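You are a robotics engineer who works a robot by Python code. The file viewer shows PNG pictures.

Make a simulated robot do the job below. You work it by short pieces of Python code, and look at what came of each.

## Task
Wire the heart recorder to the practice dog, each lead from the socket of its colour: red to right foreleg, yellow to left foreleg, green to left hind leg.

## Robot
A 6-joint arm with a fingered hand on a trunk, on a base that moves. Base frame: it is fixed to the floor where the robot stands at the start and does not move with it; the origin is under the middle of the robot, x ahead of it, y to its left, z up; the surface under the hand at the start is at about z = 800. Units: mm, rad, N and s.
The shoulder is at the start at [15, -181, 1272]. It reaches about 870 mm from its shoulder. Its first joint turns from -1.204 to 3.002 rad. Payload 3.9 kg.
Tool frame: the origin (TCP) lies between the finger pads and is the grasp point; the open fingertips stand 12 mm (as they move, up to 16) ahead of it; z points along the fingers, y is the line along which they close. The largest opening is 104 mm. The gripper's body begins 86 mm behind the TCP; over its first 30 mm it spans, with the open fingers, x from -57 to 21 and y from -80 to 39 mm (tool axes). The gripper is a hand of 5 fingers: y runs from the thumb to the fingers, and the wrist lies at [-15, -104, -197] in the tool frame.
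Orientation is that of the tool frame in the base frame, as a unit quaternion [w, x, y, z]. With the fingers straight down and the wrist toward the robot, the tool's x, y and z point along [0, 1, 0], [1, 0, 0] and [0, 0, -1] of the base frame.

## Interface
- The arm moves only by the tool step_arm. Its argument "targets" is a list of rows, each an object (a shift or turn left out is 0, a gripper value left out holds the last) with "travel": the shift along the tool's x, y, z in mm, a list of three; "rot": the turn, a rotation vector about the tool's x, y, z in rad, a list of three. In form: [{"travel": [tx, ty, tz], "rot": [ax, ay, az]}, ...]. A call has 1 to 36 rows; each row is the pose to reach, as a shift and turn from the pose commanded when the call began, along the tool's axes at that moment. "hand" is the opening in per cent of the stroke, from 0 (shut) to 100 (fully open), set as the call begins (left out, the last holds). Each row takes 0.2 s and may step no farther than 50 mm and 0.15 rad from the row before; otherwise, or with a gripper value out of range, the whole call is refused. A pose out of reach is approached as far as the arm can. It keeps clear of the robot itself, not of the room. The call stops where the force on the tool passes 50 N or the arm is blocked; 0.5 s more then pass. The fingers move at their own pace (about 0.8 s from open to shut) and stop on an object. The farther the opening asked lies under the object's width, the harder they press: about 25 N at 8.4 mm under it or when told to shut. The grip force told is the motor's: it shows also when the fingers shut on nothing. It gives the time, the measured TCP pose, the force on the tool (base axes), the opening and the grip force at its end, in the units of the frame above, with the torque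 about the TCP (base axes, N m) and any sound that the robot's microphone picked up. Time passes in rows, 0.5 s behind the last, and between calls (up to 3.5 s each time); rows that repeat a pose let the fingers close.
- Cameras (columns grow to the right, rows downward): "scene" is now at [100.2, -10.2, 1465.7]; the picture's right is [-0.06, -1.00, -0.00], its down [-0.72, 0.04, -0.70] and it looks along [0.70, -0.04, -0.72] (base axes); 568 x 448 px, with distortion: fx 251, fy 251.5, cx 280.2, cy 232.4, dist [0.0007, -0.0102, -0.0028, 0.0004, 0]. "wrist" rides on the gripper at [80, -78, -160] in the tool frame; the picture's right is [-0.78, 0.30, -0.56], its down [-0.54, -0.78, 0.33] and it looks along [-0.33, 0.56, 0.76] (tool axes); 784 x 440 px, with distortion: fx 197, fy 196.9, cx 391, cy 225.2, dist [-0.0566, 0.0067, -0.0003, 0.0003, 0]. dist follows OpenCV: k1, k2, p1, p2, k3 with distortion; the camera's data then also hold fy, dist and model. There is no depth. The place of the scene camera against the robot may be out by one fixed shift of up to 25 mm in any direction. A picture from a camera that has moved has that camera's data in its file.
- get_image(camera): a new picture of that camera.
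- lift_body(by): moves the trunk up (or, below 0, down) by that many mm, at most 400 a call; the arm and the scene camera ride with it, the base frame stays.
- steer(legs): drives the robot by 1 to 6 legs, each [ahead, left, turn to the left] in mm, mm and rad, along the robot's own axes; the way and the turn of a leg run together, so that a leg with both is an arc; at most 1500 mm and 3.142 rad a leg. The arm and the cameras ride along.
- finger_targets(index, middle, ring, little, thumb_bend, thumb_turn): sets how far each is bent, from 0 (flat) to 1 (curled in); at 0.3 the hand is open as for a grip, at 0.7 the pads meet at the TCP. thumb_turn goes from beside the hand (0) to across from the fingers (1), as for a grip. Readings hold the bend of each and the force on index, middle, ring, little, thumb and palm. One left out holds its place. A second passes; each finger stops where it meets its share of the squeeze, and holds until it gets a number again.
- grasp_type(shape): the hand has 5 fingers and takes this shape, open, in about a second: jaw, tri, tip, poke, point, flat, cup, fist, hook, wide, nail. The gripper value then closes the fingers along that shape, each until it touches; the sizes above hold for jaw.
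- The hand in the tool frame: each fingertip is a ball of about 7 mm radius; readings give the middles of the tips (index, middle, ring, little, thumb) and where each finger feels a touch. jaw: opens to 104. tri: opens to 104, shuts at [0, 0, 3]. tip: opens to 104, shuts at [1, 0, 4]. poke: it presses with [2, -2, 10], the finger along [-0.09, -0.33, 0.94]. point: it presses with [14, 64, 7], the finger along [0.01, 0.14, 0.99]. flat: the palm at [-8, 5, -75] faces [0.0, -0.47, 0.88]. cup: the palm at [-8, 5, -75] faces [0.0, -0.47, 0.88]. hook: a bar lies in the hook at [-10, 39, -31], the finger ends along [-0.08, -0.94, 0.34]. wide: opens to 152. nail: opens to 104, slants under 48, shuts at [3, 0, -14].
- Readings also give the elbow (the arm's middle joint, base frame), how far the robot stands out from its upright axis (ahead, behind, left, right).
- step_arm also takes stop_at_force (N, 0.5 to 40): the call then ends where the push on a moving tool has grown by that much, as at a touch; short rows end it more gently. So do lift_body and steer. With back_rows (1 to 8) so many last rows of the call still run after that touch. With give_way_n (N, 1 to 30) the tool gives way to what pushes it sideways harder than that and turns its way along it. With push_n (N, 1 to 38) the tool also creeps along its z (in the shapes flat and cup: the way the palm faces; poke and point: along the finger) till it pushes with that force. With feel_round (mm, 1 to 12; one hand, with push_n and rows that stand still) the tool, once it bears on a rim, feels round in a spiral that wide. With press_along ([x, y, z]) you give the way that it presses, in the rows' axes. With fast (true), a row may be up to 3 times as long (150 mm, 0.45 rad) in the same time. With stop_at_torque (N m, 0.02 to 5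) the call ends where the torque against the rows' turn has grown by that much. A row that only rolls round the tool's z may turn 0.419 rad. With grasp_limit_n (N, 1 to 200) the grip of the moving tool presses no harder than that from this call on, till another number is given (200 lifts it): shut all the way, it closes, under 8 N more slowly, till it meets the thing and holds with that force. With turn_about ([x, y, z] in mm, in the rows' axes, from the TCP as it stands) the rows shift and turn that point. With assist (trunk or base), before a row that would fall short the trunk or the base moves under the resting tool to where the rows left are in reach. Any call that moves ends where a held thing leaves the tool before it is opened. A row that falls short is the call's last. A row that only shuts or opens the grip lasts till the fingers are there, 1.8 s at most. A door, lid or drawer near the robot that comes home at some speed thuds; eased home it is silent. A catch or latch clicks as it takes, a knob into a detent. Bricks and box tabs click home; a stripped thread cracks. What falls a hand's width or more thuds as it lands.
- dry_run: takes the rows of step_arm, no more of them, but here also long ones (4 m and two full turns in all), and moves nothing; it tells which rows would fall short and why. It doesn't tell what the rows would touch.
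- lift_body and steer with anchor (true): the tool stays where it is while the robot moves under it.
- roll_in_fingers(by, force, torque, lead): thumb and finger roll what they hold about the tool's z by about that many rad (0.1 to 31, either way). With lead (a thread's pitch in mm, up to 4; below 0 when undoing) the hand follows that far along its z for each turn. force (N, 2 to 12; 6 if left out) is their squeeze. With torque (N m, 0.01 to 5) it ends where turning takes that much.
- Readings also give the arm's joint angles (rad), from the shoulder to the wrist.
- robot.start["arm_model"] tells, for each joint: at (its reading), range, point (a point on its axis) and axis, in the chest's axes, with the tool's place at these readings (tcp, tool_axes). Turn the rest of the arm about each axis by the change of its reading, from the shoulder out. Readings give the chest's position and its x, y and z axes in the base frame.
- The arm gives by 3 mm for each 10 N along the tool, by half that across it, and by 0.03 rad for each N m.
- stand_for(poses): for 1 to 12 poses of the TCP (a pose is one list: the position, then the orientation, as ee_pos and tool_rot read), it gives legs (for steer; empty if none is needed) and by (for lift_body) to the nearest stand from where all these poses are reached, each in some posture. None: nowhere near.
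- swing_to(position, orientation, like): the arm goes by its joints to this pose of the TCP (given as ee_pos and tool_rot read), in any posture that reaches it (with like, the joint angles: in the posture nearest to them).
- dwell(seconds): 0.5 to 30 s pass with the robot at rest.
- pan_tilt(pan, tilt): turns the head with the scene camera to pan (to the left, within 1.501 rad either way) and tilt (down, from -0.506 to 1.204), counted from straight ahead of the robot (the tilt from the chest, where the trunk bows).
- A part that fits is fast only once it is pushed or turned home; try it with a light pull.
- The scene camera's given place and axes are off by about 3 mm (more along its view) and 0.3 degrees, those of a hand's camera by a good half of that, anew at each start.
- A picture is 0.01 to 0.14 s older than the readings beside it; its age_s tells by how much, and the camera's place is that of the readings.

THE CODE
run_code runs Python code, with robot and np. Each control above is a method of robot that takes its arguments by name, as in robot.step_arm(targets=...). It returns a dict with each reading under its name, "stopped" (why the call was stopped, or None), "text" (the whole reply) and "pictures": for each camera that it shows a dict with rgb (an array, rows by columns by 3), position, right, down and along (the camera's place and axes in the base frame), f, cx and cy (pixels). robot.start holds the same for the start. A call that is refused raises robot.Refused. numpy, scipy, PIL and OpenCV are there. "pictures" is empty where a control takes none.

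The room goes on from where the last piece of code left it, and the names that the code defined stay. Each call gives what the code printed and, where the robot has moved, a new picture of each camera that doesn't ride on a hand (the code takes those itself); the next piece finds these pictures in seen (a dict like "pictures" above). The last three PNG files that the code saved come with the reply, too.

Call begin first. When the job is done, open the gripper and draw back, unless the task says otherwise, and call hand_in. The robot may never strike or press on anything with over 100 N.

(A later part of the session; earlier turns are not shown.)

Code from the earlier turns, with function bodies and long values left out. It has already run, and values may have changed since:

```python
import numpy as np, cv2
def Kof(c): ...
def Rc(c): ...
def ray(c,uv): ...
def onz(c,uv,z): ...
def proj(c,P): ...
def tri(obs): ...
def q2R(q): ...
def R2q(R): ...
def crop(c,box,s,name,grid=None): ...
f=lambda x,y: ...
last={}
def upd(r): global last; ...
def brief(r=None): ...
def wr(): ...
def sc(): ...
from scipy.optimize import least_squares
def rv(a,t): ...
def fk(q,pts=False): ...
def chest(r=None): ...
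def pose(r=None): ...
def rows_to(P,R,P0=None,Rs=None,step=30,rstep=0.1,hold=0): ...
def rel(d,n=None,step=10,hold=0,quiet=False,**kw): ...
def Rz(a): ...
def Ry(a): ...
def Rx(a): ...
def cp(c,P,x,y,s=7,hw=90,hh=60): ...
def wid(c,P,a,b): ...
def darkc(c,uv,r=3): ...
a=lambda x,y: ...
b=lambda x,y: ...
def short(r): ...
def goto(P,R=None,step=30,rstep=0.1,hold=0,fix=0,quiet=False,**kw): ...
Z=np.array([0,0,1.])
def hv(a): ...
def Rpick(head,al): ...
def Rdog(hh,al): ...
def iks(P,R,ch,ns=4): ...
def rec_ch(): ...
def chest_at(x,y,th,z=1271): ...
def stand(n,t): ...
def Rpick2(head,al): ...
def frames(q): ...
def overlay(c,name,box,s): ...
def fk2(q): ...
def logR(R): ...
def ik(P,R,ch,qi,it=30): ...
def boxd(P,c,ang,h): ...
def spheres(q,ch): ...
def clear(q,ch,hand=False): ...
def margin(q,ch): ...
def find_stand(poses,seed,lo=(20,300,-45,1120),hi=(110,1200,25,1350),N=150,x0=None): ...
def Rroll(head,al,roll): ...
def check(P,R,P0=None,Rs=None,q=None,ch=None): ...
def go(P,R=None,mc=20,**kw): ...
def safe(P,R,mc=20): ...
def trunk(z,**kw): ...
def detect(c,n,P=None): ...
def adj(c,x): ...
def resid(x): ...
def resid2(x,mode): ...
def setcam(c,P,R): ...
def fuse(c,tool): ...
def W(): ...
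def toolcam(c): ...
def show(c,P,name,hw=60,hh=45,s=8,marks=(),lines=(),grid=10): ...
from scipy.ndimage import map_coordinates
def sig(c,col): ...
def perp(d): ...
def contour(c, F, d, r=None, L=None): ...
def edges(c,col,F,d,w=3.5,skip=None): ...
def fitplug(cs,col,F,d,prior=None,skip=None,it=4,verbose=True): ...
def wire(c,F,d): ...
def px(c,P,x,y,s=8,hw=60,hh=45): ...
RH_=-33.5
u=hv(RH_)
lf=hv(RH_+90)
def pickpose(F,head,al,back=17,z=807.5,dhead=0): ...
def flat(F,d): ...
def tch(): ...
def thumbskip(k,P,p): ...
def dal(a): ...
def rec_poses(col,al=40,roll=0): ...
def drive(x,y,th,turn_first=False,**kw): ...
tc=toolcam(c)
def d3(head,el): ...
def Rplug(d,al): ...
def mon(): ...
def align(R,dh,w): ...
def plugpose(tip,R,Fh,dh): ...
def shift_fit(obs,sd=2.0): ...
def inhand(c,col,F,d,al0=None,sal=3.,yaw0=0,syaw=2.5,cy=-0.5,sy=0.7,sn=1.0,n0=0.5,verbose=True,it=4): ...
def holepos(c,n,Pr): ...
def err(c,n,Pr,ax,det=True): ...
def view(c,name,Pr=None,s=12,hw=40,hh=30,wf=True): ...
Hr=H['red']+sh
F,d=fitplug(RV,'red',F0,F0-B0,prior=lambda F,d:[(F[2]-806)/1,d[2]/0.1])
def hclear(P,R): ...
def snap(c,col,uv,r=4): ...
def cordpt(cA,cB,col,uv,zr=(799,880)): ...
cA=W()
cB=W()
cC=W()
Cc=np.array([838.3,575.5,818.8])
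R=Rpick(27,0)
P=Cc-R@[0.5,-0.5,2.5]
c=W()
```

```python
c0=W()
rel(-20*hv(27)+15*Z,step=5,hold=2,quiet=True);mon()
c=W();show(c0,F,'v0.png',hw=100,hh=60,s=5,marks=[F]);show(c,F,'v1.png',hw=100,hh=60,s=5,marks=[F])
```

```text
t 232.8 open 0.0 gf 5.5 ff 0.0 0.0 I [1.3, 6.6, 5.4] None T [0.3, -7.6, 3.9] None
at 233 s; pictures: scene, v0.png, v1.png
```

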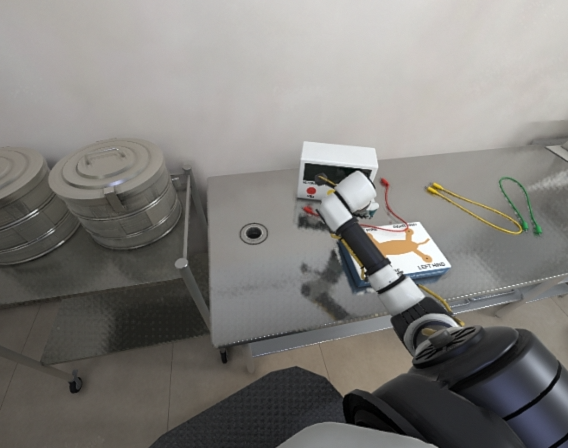

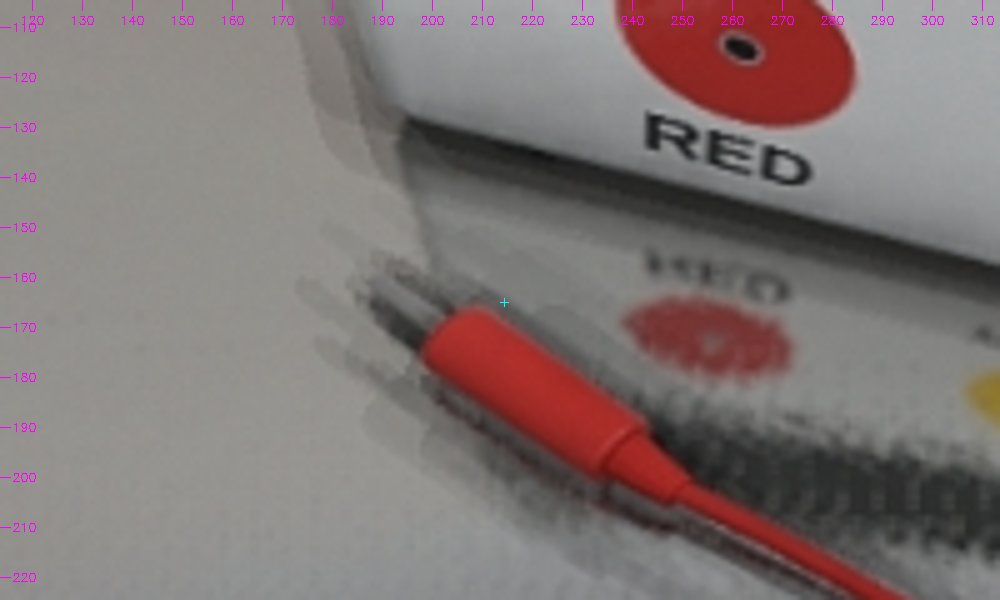

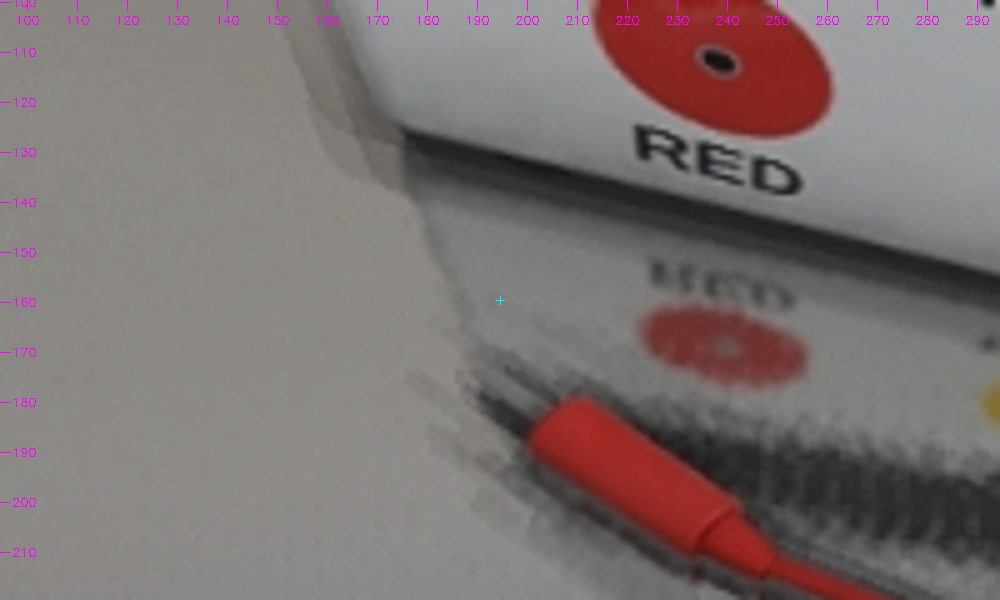

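```python
go([800,560,864],step=6,quiet=True)
go([738,556,866],Rpick(15,0),step=6,quiet=True)
go([736,556,855],step=5,quiet=True,stop_at_force=3)
upd(robot.step_arm(targets=[{}]*5,hand=30))
rel([0,0,30],quiet=True)
go([850,560,885],Rpick(15,10),hold=3,quiet=True);RV=[W()]
go([890,650,880],Rpick(15,10),hold=3,quiet=True);RV.append(W())
for i in(0,1): crop(RV[i],(200,160,560,440),3.5,f'v{i}.png',20)
```

```text
at 247 s; pictures: scene, v0.png, v1.png
```

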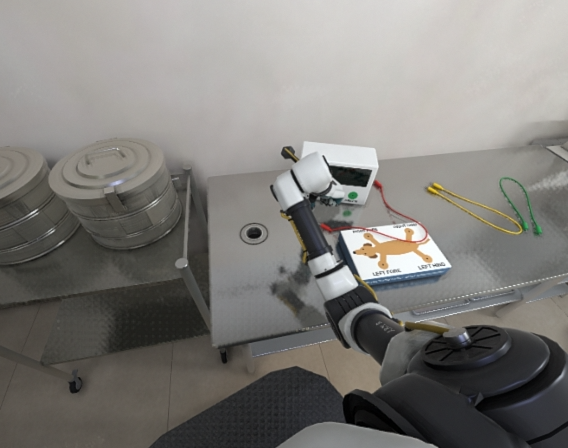

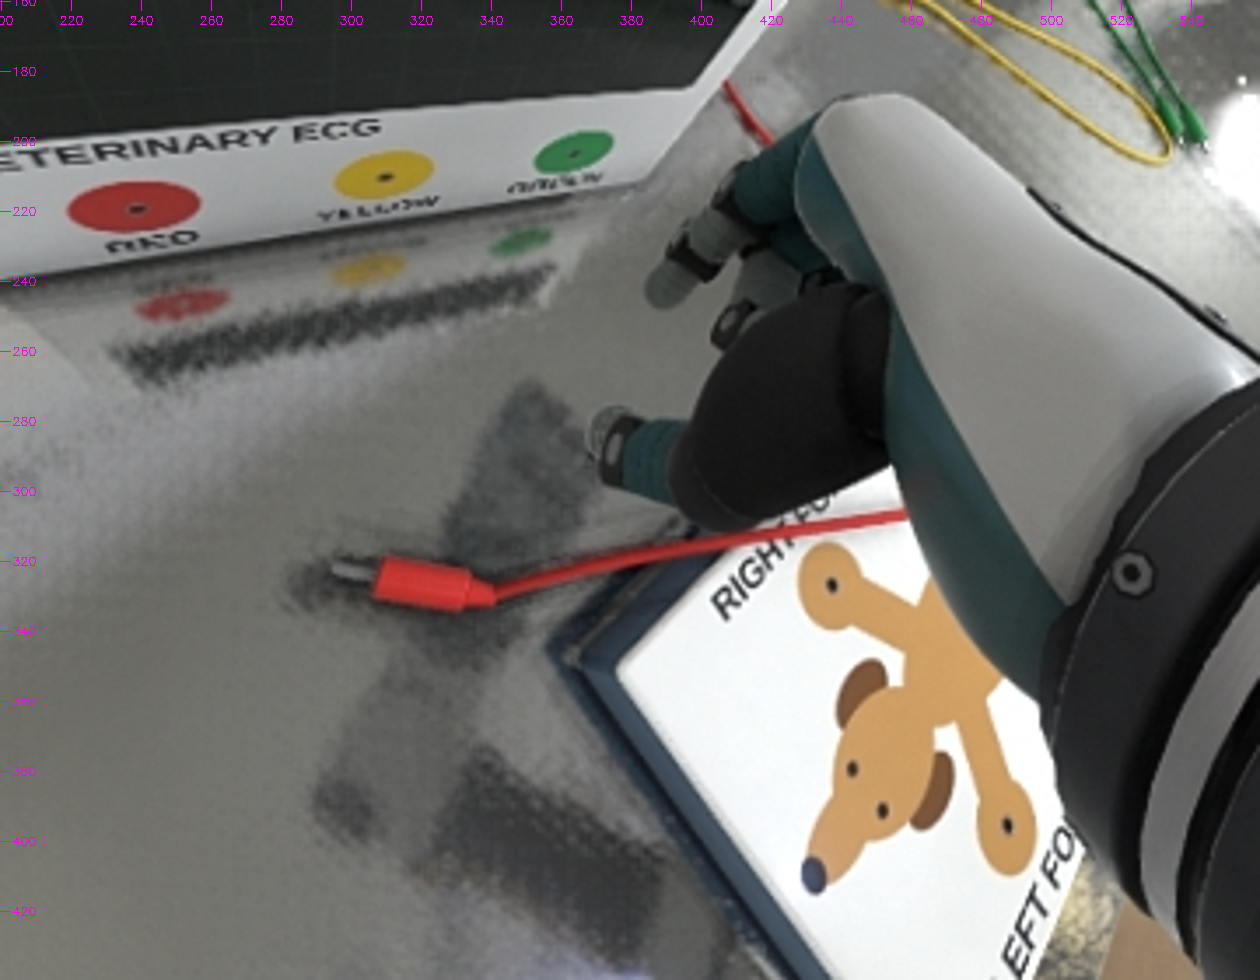

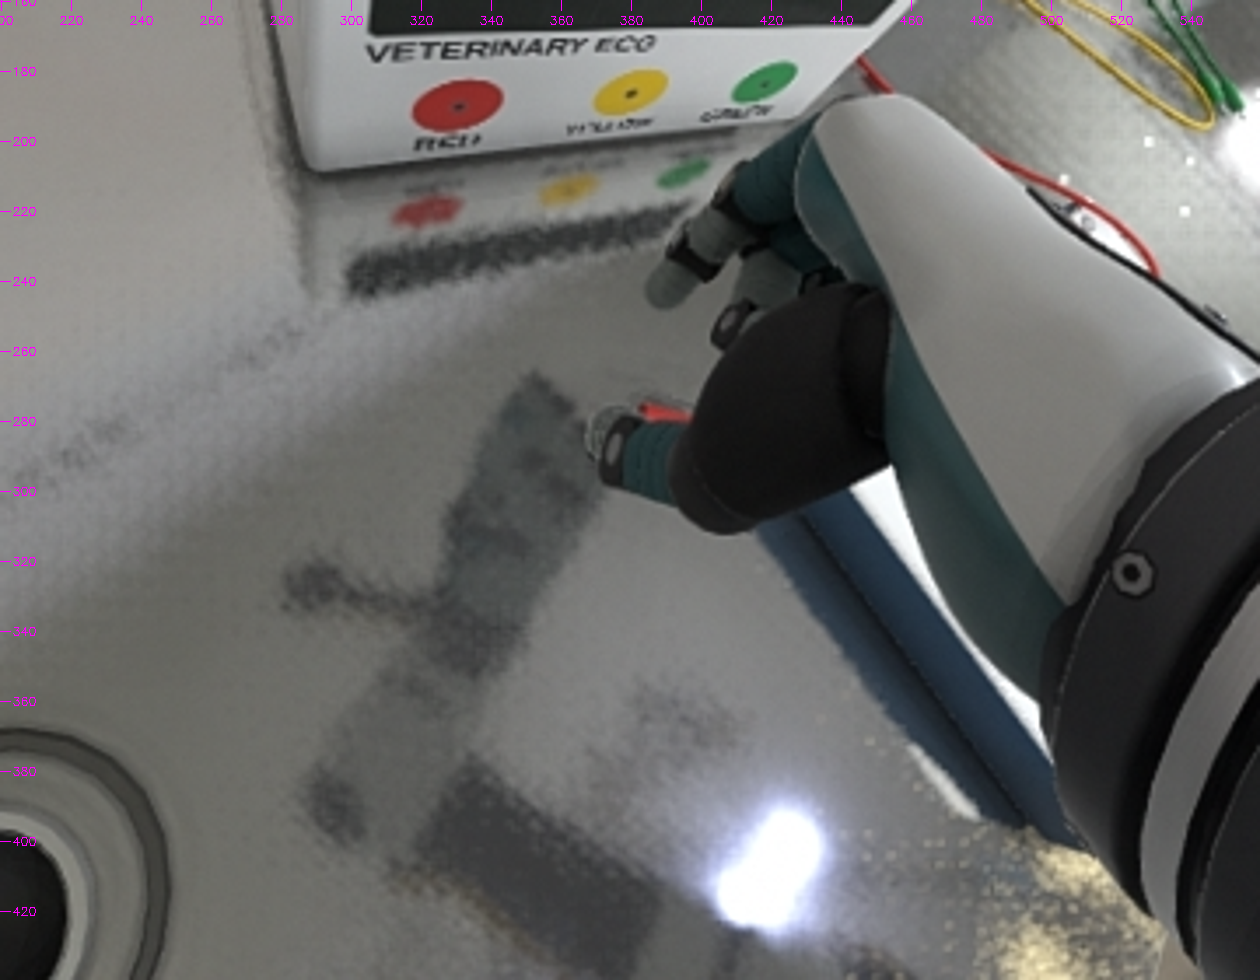

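```python
Fq=onz(RV[0],(200+382/3.5,160+578/3.5),807)
RV=[RV[0]]
go([865,665,865],Rpick(45,5),hold=3,quiet=True);RV.append(W())
go([825,640,885],Rpick(70,0),hold=3,quiet=True);RV.append(W())
for i in(0,1,2): show(RV[i],Fq,f'v{i}.png')
print(Fq)
```

```text
[865.576 636.383 807.   ]
at 252 s; pictures: scene, v0.png, v1.png, v2.png
```

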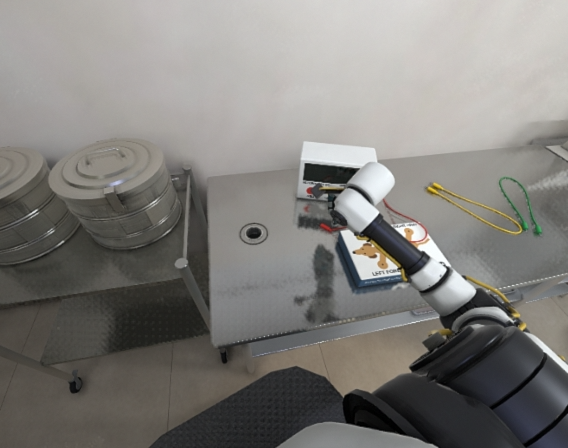

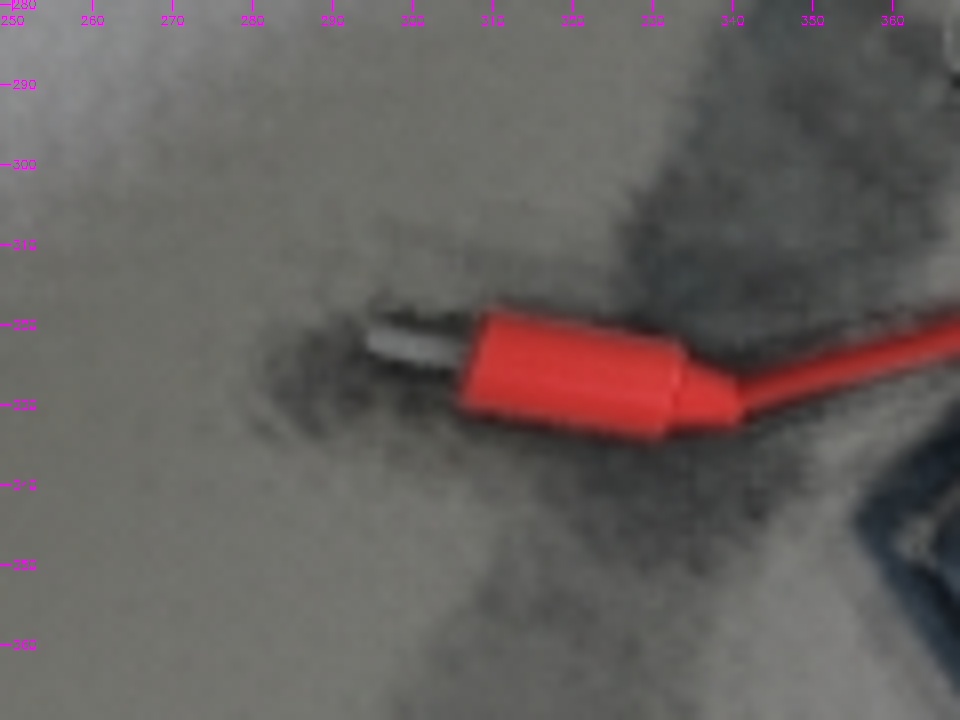

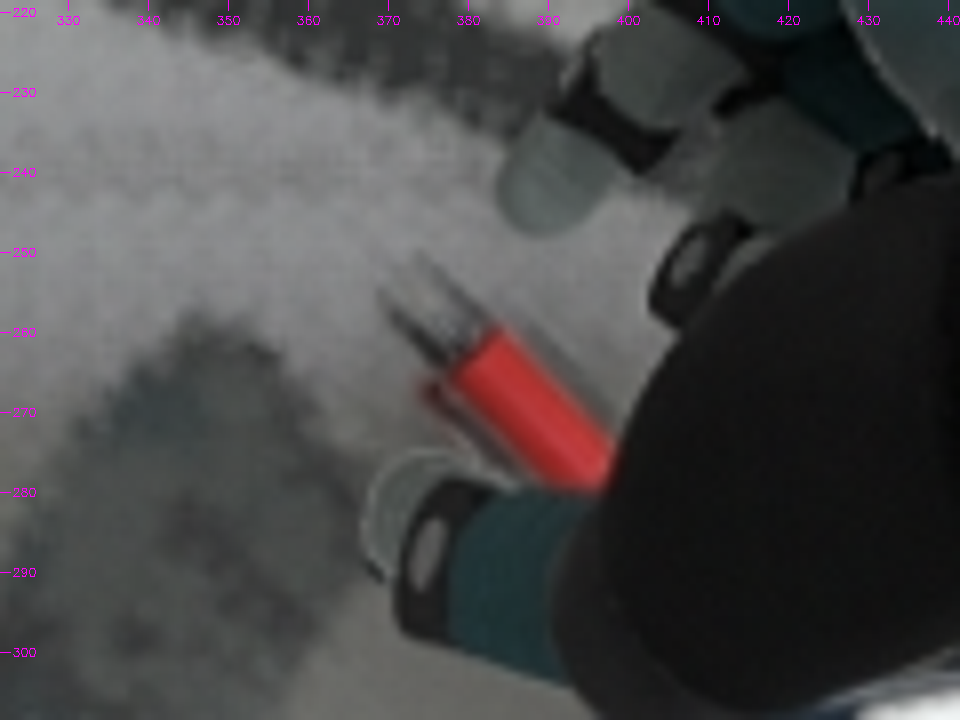

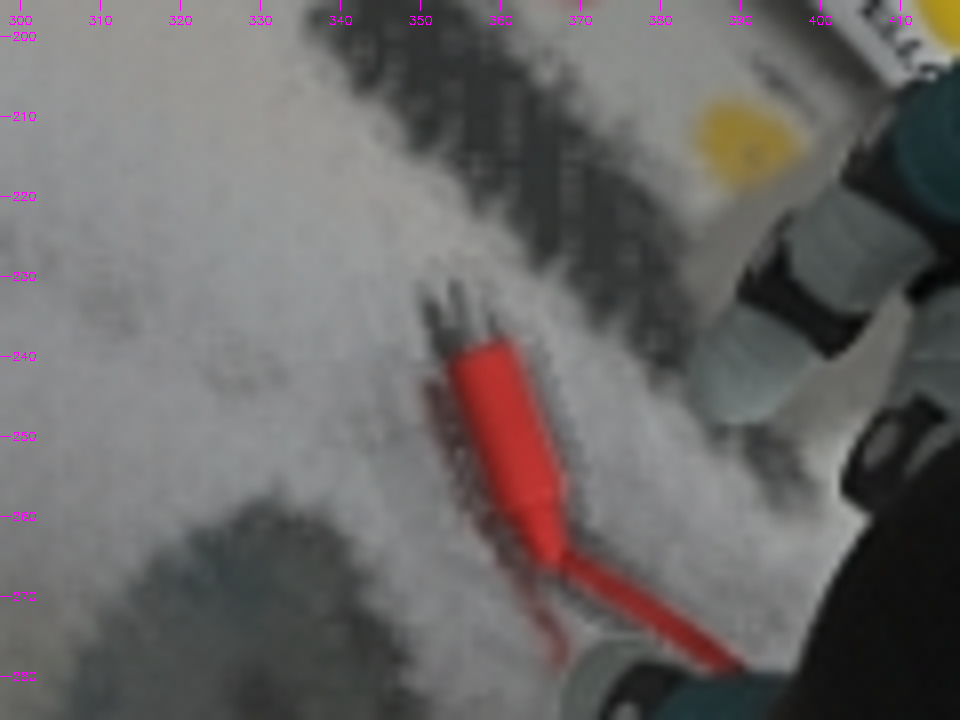

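```python
F0,e=tri([(RV[0],px(RV[0],Fq,472,359)),(RV[1],px(RV[1],Fq,478,355)),(RV[2],px(RV[2],Fq,481,355))]);B0,e2=tri([(RV[0],px(RV[0],Fq,675,392)),(RV[2],px(RV[2],Fq,536,503))]);print(F0,e,B0,e2)
F,d=fitplug([RV[0],RV[2]],'red',F0,F0-B0,prior=lambda F,d:[(F[2]-806)/2,d[2]/0.2])
F,d=fitplug([RV[0],RV[2]],'red',F,d,prior=flat)
head=np.degrees(np.arctan2(d[1],d[0]));R=Rpick(head,6);NM=np.array([2.6,-0.5,-14.8]);C=F-17*d;P=C-R@NM
go(P+[0,0,55],R,quiet=True)
upd(robot.grasp_type(shape='nail'))
upd(robot.step_arm(targets=[{}]*5,hand=24));print(last['opening'],last['fingertips'])
go(P+[0,0,9],R,step=6,hold=2,fix=1,stop_at_force=3)
c=W();show(c,C,'v0.png',lines=wire(c,F,d))
rel([0,0,-12],step=1,stop_at_force=2);print(last.get('touch'));P_,R_=pose();print([(P_+R_@t).round(1) for t in last['fingertips']])
c=W();show(c,C,'v1.png',lines=wire(c,F,d))
```

```text
[867.079 636.734 806.118] [0.28, 0.32, 0.06] [842.446 624.728 807.289] [0.31, 0.31]
fit F [867.546 636.618 806.127] d [ 0.902  0.432 -0.01 ] head 25.6 elev -0.6 n [22, 22] rms 0.10 bias -0.27
fit F [867.536 636.616 806.155] d [ 0.902  0.432 -0.006] head 25.6 elev -0.3 n [22, 22] rms 0.10 bias -0.27
25.1 [[1.9, 18.7, -14.2], [-9.6, -4.1, -46.6], [-24.8, -6.2, -54.8], [-36.9, -8.8, -62.2], [1.6, -20.0, -14.7]]
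t 260.6 stop: None pos [850.6, 627.3, 800.2] x [0.896 0.433 0.098] z [ 0.089  0.043 -0.995] F [-0.2, -0.1, 0.1] T [0.0, 0.02, 0.04] open 25.1 gf 0.1 ff [0.0, 0.0, 0.1, 0.0, 0.1, 0.0] q [0.281, 0.384, 0.0, 1.667, -0.176, -1.532, 1.161]
    ['mean force: [-0.27, -0.24, 0.24]', "joints allow a turn about the tool's z of: [1.047, -3.316]"]
t 263.1 stop: stopped in row 10: the force on the tool changed by as much as was asked; the commanded pose now lies on the row's line, as far along as the tool got pos [851.9, 628.3, 792.1] x [0.896 0.433 0.098] z [ 0.089  0.043 -0.995] F [0.3, -0.1, -0.9] T [-0.02, 0.03, 0.0] open 25.1 gf 0.1 ff [0.0, 0.1, 0.0, 0.0, 0.2, 0.0] q [0.274, 0.377, 0.0, 1.649, -0.182, -1.511, 1.166]
    ["joints allow a turn about the tool's z of: [1.222, -3.142]", "stopped in row 10: the force on the tool changed by as much as was asked; the commanded pose now lies on the row's line, as far along as the tool got"]
None
[array([860.5, 611.7, 806.4]), array([837.4, 625.8, 837.5]), array([822.1, 620.8, 844.2]), array([809.5, 617.6, 850.4]), array([843.3, 646.4, 806.9])]
at 263 s; pictures: scene, v0.png, v1.png
```

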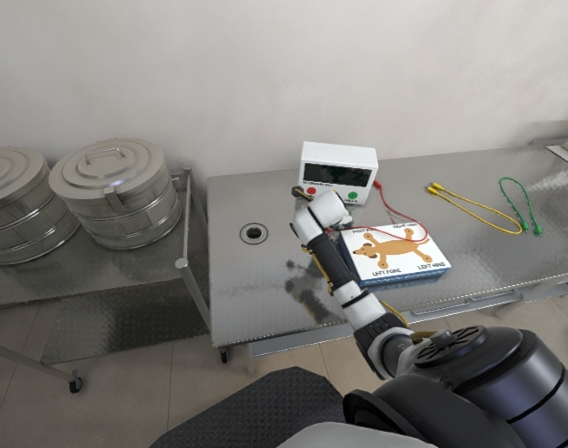

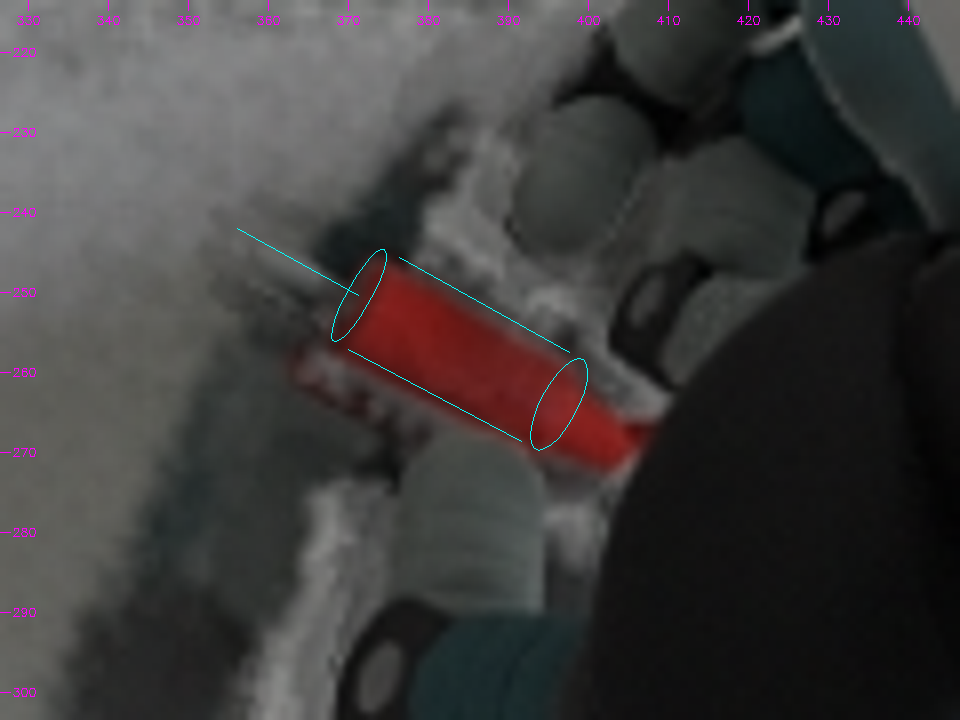

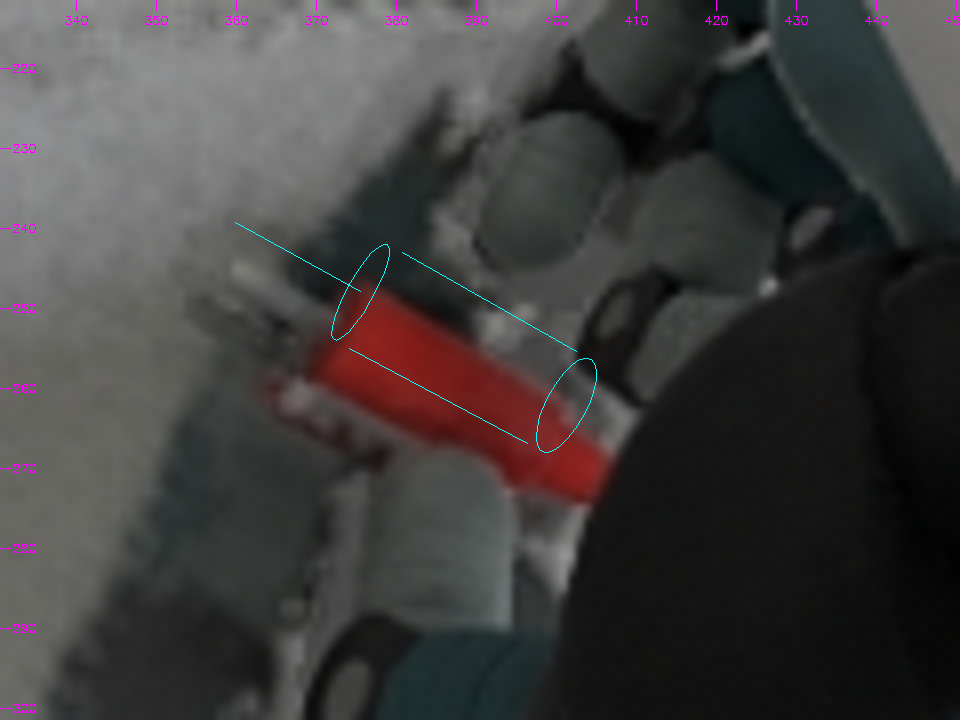

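```python
R_=pose()[1]
rel(-3*R_[:,1]+1*Z,step=2,quiet=True)
upd(robot.step_arm(targets=[{}]*5,push_n=3));brief()
upd(robot.step_arm(targets=[{}]*10,hand=0,grasp_limit_n=5,push_n=3));brief();mon()
c=W();show(toolcam(c),[0,0,-14],'v0.png',hw=45,hh=35,s=10)
upd(robot.step_arm(targets=[{}]*5,hand=0,grasp_limit_n=12));mon()
rel([0,0,8],step=4,hold=2,quiet=True);mon()
c=W();show(toolcam(c),[0,0,-14],'v1.png',hw=45,hh=35,s=10)
```

```text
t 265.9 stop: None pos [851.0, 631.9, 793.8] x [0.896 0.433 0.098] z [ 0.089  0.043 -0.995] F [-1.2, 0.3, 3.8] T [0.02, 0.04, 0.01] open 24.3 gf 0.1 ff [1.3, 0.0, 0.0, 0.0, 2.4, 0.1] q [0.271, 0.37, 0.0, 1.656, -0.188, -1.513, 1.168]
    ['mean force: [-0.39, 0.13, 2.68]', 'touch: [[4.0, 18.1, -6.3], -, -, -, [-2.6, -21.5, -7.5]]', "joints allow a turn about the tool's z of: [1.222, -3.142]"]
t 268.1 stop: None pos [852.7, 631.0, 792.5] x [0.896 0.433 0.099] z [ 0.091  0.039 -0.995] F [0.5, -0.1, 3.9] T [0.02, 0.01, -0.01] open 7.3 gf 4.8 ff [7.3, 0.0, 0.0, 0.1, 5.4, 0.0] q [0.272, 0.37, 0.0, 1.655, -0.19, -1.511, 1.168]
    ['mean force: [-0.35, -0.3, 3.07]', 'touch: [[3.6, 6.6, -11.6], -, -, -, [1.7, -8.2, -13.6]]', "joints allow a turn about the tool's z of: [1.222, -3.316]"]
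t 268.1 open 7.3 gf 4.8 ff 7.3 5.4 I [2.8, 9.7, -13.6] [3.6, 6.6, -11.6] T [2.9, -13.1, -15.8] [1.7, -8.2, -13.6] 
t 269.2 open 6.6 gf 12.0 ff 12.1 11.8 I [3.5, 9.4, -13.4] [4.3, 5.1, -13.0] T [1.8, -13.2, -15.1] [1.5, -7.2, -14.1] 
t 270.1 open 6.1 gf 12.0 ff 10.7 10.5 I [3.5, 9.4, -13.4] [3.8, 4.3, -12.6] T [1.8, -13.2, -15.1] [2.2, -7.7, -13.6]
at 271 s; pictures: scene, v0.png, v1.png
```

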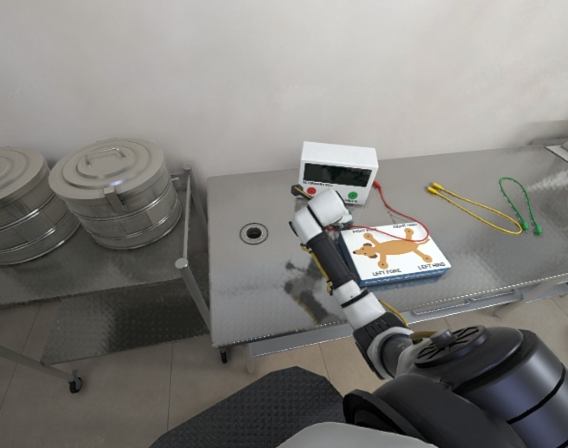

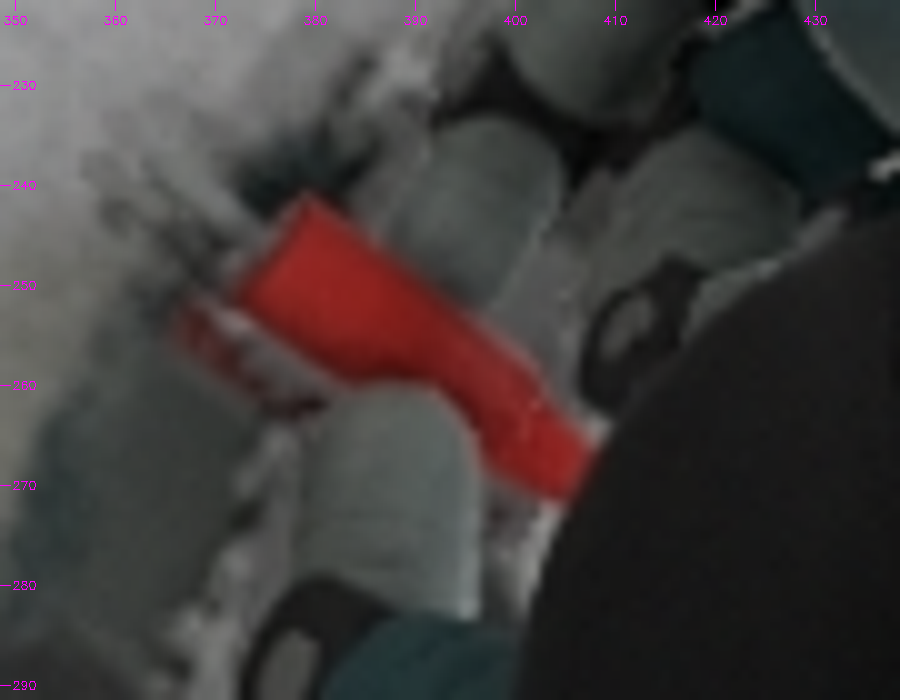

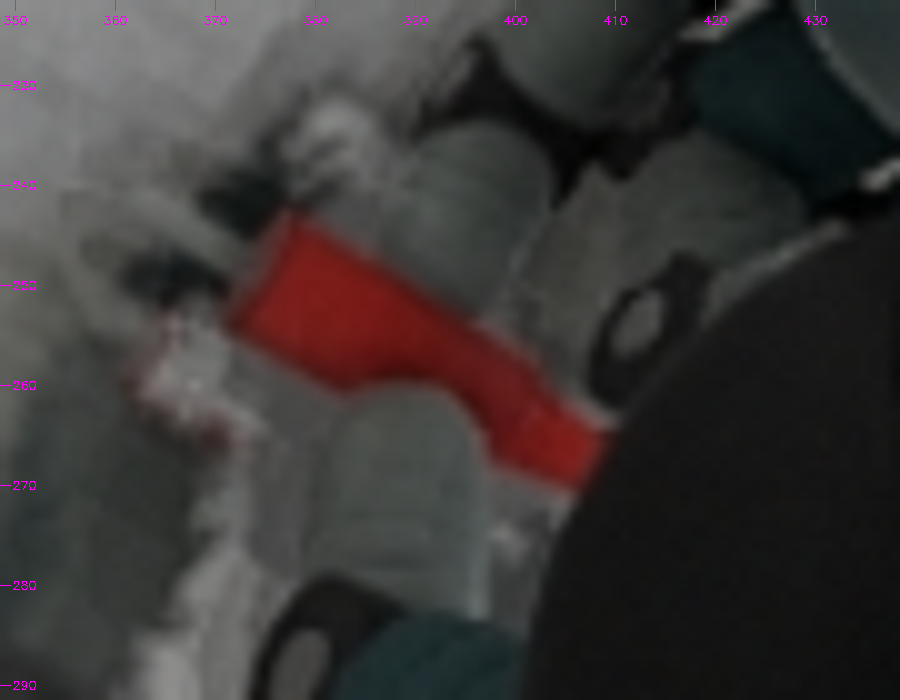

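```python
def inhand(c,col,F,d,al0=None,sal=3.,yaw0=0,syaw=2.5,cy=None,sy=0.7,sn=1.0,n0=0.5,mid=None,verbose=True,it=4):
    tc=toolcam(c);t=c['tips'];mid=(t[0]+t[4])/2 if mid is None else np.array(mid,float);cy=mid[1] if cy is None else cy
    def pr(F,d):
        Q=F+d*((mid-F)@d);n=np.cross(d,[0,1,0])
        r=[(Q[1]-cy)/sy,((Q-mid)@n-n0)/sn,(np.degrees(d[1])-yaw0)/syaw]
        if al0 is not None: r.append((np.degrees(np.arctan2(d[2],d[0]))-al0)/sal)
        return r
    th=t[4];ix=t[0]
    def skip(k,P,p):
        return np.linalg.norm(p-proj(tc,th)[0])<11 or (th[2]>-5 and (np.linalg.norm(p-proj(tc,th+[-2,-6,-10])[0])<13.5 or np.linalg.norm(p-proj(tc,ix)[0])<8.5))
    F,d=fitplug([tc],col,F,d,prior=pr,skip=skip,verbose=False,it=it)
    Q=F+d*((mid-F)@d)
    if verbose: print('inhand F',F,'d',d,'alpha %.1f yaw %.1f'%(np.degrees(np.arctan2(d[2],d[0])),np.degrees(np.arcsin(d[1]))),'back %.1f y %.1f n %.1f'%((F-mid)@d,Q[1],(Q-mid)@np.cross(d,[0,1,0])),'pts',len(edges(tc,col,F,d,skip=skip)))
    return F,d
NMID=np.array([2.7,-1.8,-14.3])
Fh,dh=inhand(c,'red',NMID+[17,0,3],dal(6),al0=6,n0=1.2,mid=NMID)
go([905,640,802],Rpick(-5,6),step=10,rstep=0.06,quiet=True);mon()
go([930,640,803],Rpick(RH_,6),step=10,rstep=0.06,quiet=True);mon()
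upd(robot.dwell(seconds=8));mon()
c=W();Fh,dh=inhand(c,'red',Fh,dh,al0=6,n0=1.2,mid=NMID);tc=toolcam(c);show(tc,[0,0,-14],'v1.png',hw=45,hh=35,s=10,lines=wire(tc,Fh,dh))
for roll in(0,15,30):
    R=align(Rroll(RH_,6,roll),dh,u);P=plugpose(Hr+14*u,R,Fh,dh);q,e=ik(P,R,chest(),last['joint angles']);print(roll,e<2e-3,q.round(2),clear(q,chest()),hclear(P,R))
```

```text
inhand F [ 18.502  -1.616 -11.261] d [0.996 0.034 0.085] alpha 4.9 yaw 1.9 back 16.0 y -2.2 n 1.7 pts 16
t 273.0 open 6.1 gf 12.0 ff 10.6 10.5 I [4.5, 8.0, -13.4] [4.3, 3.7, -12.9] T [1.8, -13.2, -15.1] [2.0, -7.8, -13.6] 
Traceback (most recent call last):
  File "code52", line 19, in <module>
    go([930,640,803],Rpick(RH_,6),step=10,rstep=0.06,quiet=True);mon()
    ~~^^^^^^^^^^^^^^^^^^^^^^^^^^^^^^^^^^^^^^^^^^^^^^^^^^^^^^^^^^
  File "code16", line 23, in go
    if not ok: raise RuntimeError(t)
               ^^^^^^^^^^^^^^^^^^^^^
RuntimeError: model (11, 'rec', 14) e=0.000 dq=0.15 q=[ 0.99  0.16  0.    0.55 -0.51 -1.7   2.09]
at 273 s; pictures: scene
```

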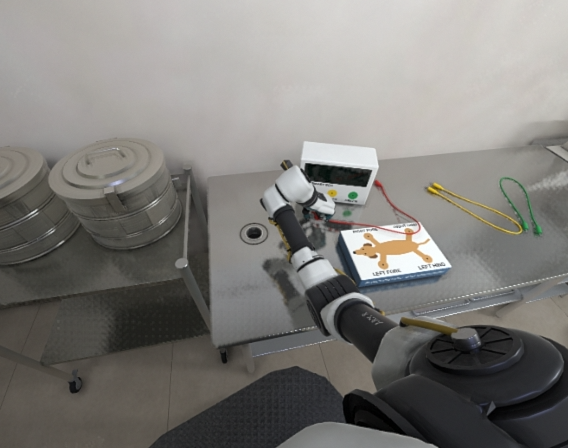

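```python
go([890,655,803],Rpick(RH_,8),step=10,rstep=0.06,quiet=True);mon()
upd(robot.dwell(seconds=8));mon()
c=W();Fh,dh=inhand(c,'red',Fh,dh,al0=6,n0=1.2,mid=NMID);tc=toolcam(c);show(tc,[0,0,-14],'v1.png',hw=45,hh=35,s=10,lines=wire(tc,Fh,dh))
for roll in(0,15,30):
  for dep in(0,8,16):
    R=align(Rroll(RH_,6,roll),dh,u);P=plugpose(Hr+dep*u,R,Fh,dh);q,e=ik(P,R,chest(),last['joint angles']);print(roll,dep,e<2e-3,q.round(2),clear(q,chest()),hclear(P,R))
```

```text
t 276.3 open 5.6 gf 12.0 ff 10.6 10.3 I [4.5, 8.0, -13.4] [3.7, 3.9, -12.9] T [1.8, -13.2, -15.1] [1.8, -7.7, -14.1] 
t 284.5 open 5.6 gf 12.5 ff 11.0 10.8 I [4.5, 8.0, -13.4] [3.7, 4.0, -12.6] T [1.8, -13.2, -15.1] [2.4, -7.7, -13.8] 
inhand F [ 18.649  -1.695 -11.15 ] d [0.996 0.037 0.087] alpha 5.0 yaw 2.1 back 16.2 y -2.3 n 1.8 pts 16
0 0 False [ 1.26  0.18  0.    0.1  -0.55 -1.51  2.11] (21, 'rec', 13) {'rec': (12, 3), 'dog': (98, 9), 'table': (32, 1)}
0 8 False [ 1.34  0.19  0.    0.03 -0.57 -1.45  2.14] (10, 'rec', 13) {'rec': (4, 3), 'dog': (104, 9), 'table': (32, 1)}
0 16 False [ 1.35  0.19  0.    0.03 -0.57 -1.43  2.14] (8, 'rec', 13) {'rec': (-4, 3), 'dog': (111, 9), 'table': (32, 1)}
15 0 True [ 1.06  0.26  0.    0.58 -0.25 -1.65  1.97] (17, 'rec', 13) {'rec': (12, 3), 'dog': (87, 9), 'table': (25, 1)}
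15 8 True [ 1.13  0.26  0.    0.44 -0.26 -1.59  1.98] (9, 'rec', 13) {'rec': (4, 3), 'dog': (94, 9), 'table': (25, 1)}
15 16 True [ 1.28  0.26  0.    0.14 -0.3  -1.43  2.02] (1, 'rec', 13) {'rec': (-4, 3), 'dog': (101, 9), 'table': (25, 1)}
30 0 True [ 0.95  0.35  0.    0.83  0.08 -1.7   1.96] (17, 'rec', 13) {'rec': (12, 3), 'dog': (79, 9), 'table': (18, 1)}
30 8 True [ 0.99  0.35  0.    0.74  0.06 -1.65  1.95] (9, 'rec', 13) {'rec': (4, 3), 'dog': (86, 9), 'table': (18, 1)}
30 16 True [ 1.05  0.35  0.    0.64  0.05 -1.6   1.93] (1, 'rec', 13) {'rec': (-4, 3), 'dog': (93, 9), 'table': (18, 1)}
at 285 s; pictures: scene, v1.png
```

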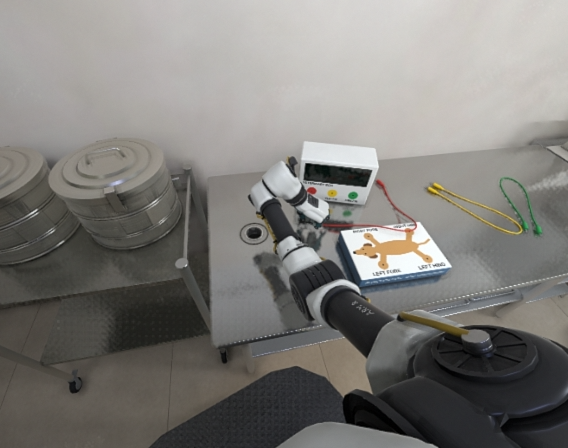

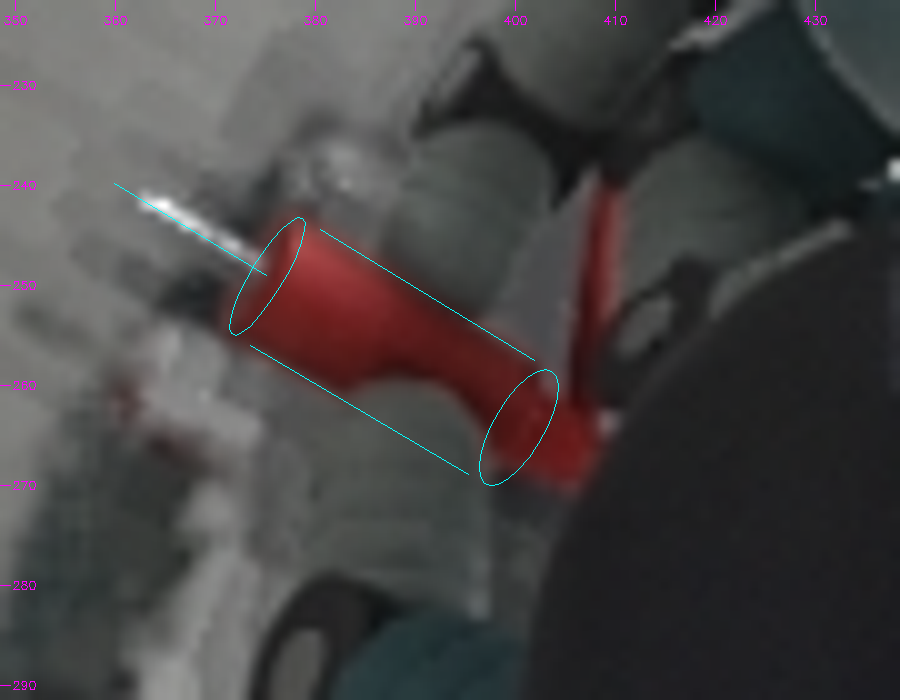

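```python
Rrec=align(Rroll(RH_,6,28),dh,u)
go(plugpose(Hr-80*u,Rrec,Fh,dh),Rrec,step=10,rstep=0.06,hold=2,quiet=True,mc=12);mon()
VV=[W()]
go(plugpose(Hr-58*u,Rrec,Fh,dh),Rrec,step=10,hold=3,quiet=True,fix=1,mc=12);mon()
c=W();VV.append(c);Fh,dh=inhand(c,'red',Fh,dh,al0=6,n0=1.2,mid=NMID)
for cc in VV: err(cc,'red',Hr,u);err(cc,'red',Hr,u,det=False)
Pt,Rt=c['tool'];show(c,Hr-25*u,'w.png',hw=75,hh=55,s=7,lines=wire(c,Pt+Rt@Fh,Rt@dh)+[[Pt+Rt@Fh,Pt+Rt@(Fh+75*dh)]],marks=[Hr])
cs=sc();show(cs,Pt+Rt@Fh,'a.png',hw=30,hh=22,s=16,marks=[Hr,Pt+Rt@Fh])
```

```text
t 286.9 open 5.6 gf 12.0 ff 10.9 10.7 I [4.5, 8.0, -13.4] [3.8, 4.3, -12.3] T [1.8, -13.2, -15.1] [2.0, -8.3, -14.3] 
t 289.9 open 5.6 gf 12.1 ff 10.9 10.6 I [4.5, 8.0, -13.4] [3.8, 4.0, -13.1] T [1.8, -13.2, -15.1] [1.4, -7.9, -13.3] 
inhand F [ 18.649  -1.695 -11.15 ] d [0.996 0.037 0.087] alpha 5.0 yaw 2.1 back 16.2 y -2.3 n 1.8 pts 16
gap 75.9 lateral [0.298 0.45  0.963] | left 0.5 up 1.0 axis err 0.2 deg
gap 78.6 lateral [-0.196 -0.296  1.693] | left -0.4 up 1.7 axis err 0.2 deg
gap 50.6 lateral [ 0.746  1.127 -0.467] | left 1.4 up -0.5 axis err 0.2 deg
gap 56.2 lateral [0.338 0.51  0.284] | left 0.6 up 0.3 axis err 0.2 deg
at 290 s; pictures: scene, w.png, a.png
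```

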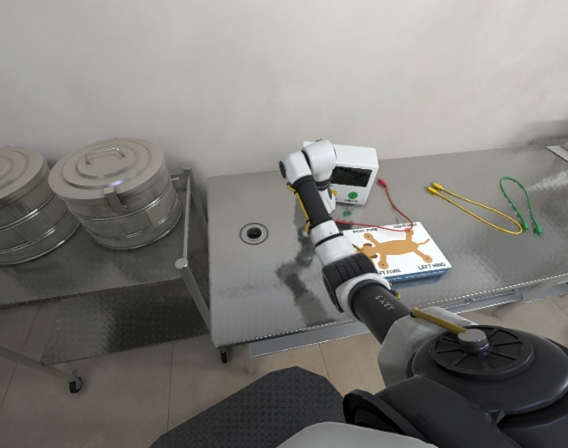

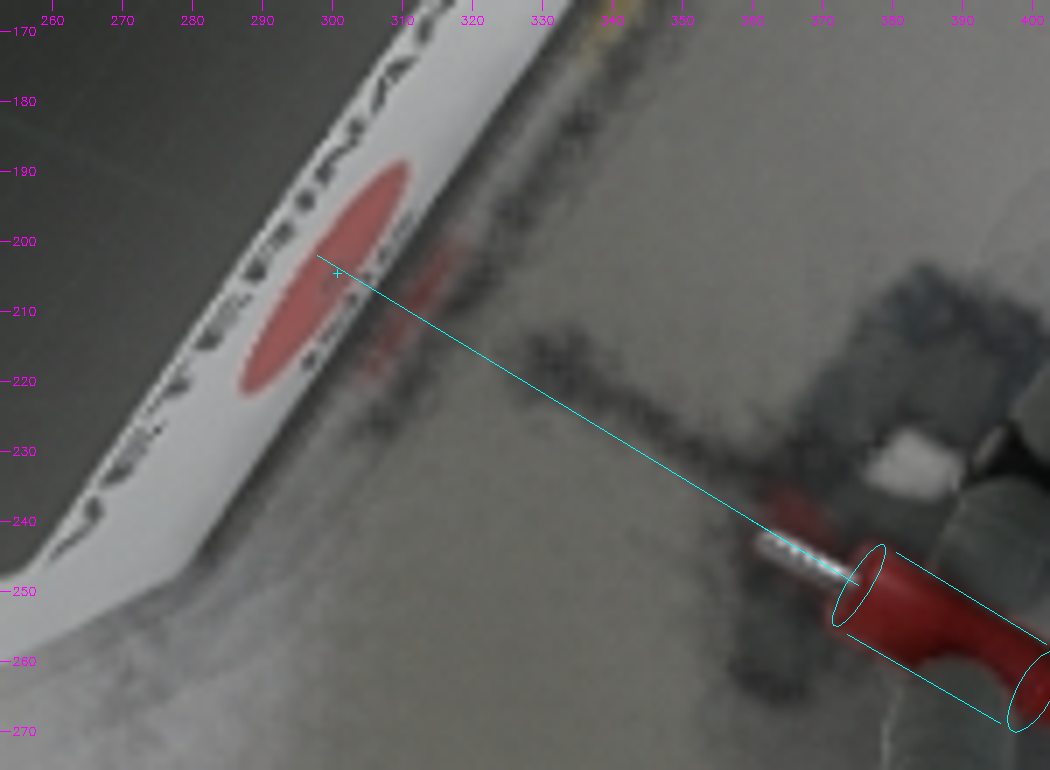

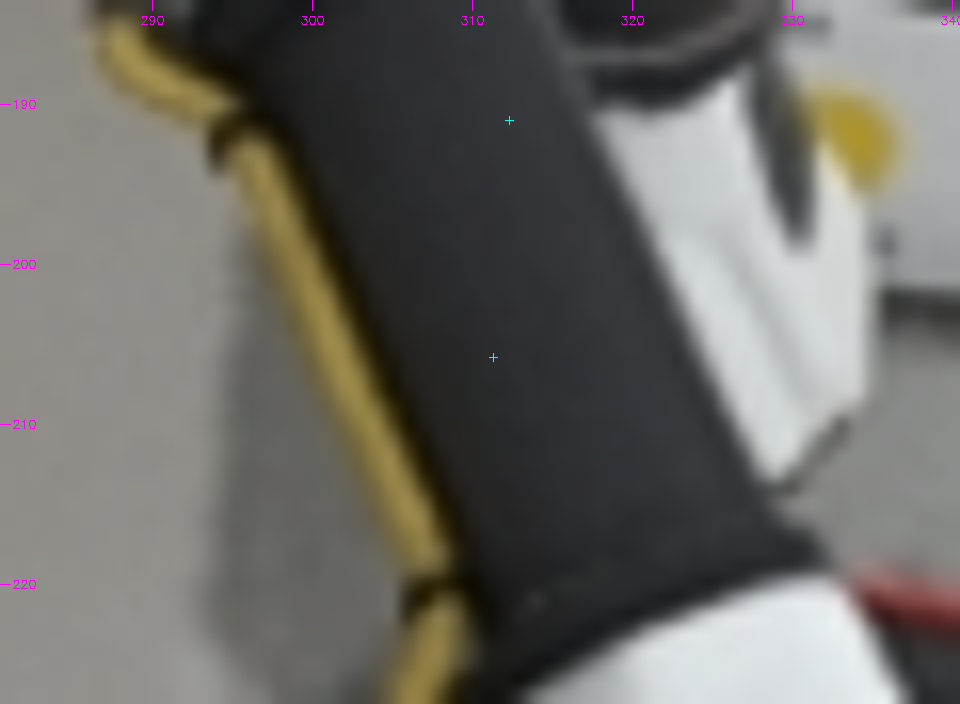

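```python
def disc(c,col,Pr,rad=14.5,free_r=False):
    S=sig(c,col);th=np.linspace(0,2*np.pi,48,endpoint=False);C=Pr.copy();o,_=ray(c,proj(c,Pr)[0]);v=(Pr-o)/np.linalg.norm(Pr-o);a,b=perp(v)
    rr=np.outer(np.cos(th),lf)+np.outer(np.sin(th),Z)
    for it in range(3):
        uv=proj(c,C+rad*rr);tg=np.roll(uv,-1,0)-np.roll(uv,1,0);n=np.c_[tg[:,1],-tg[:,0]];n/=np.linalg.norm(n,axis=1)[:,None]
        n*=np.sign(((uv-uv.mean(0))*n).sum(1))[:,None];ts=np.arange(-3,3.01,.25);E=[]
        for k in range(48):
            vv=map_coordinates(S,[uv[k,1]+ts*n[k,1],uv[k,0]+ts*n[k,0]],order=1);i0=vv[:14].argmax();hi=vv[i0];lo=vv[-3:].mean()
            if hi<25 or lo>.4*hi: continue
            h=(hi+max(lo,0))/2;i=i0+np.where(vv[i0:]<h)[0][0];E.append((k,ts[i-1]+.25*(vv[i-1]-h)/(vv[i-1]-vv[i])))
        k=np.array([e[0] for e in E]);p=uv[k]+np.array([e[1] for e in E])[:,None]*n[k]
        f=lambda x:np.r_[((proj(c,C+x[0]*a+x[1]*b+(rad+x[2])*rr[k])-p)*n[k]).sum(1)/.3,x[2]/(5 if free_r else .3)]
        s_=least_squares(f,np.zeros(3),loss='soft_l1');C=C+s_.x[0]*a+s_.x[1]*b
    return C,rad+s_.x[2],len(k)
for cc in VV+RV:
    C,r_,k=disc(cc,'red',Hr,free_r=True);print(C-Hr,'left %.2f'%((C-Hr)@lf),r_,k)
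tc=toolcam(c);show(tc,Fh,'a.png',hw=24,hh=18,s=20,grid=5)
show(tc,Fh,'b.png',hw=24,hh=18,s=20,grid=5,lines=wire(tc,Fh,dh))
```

```text
[ 0.749 -0.487  0.266] left 0.01 15.527016525769966 48
[0.951 0.385 0.121] left 0.85 15.541341449860223 48
[ 0.57  -0.959  0.458] left -0.49 15.537620891842698 48
[1.024 0.419 0.386] left 0.91 15.630619954323839 48
[ 0.398 -0.193  0.546] left 0.06 15.569483526142985 48
at 290 s; pictures: a.png, b.png
```

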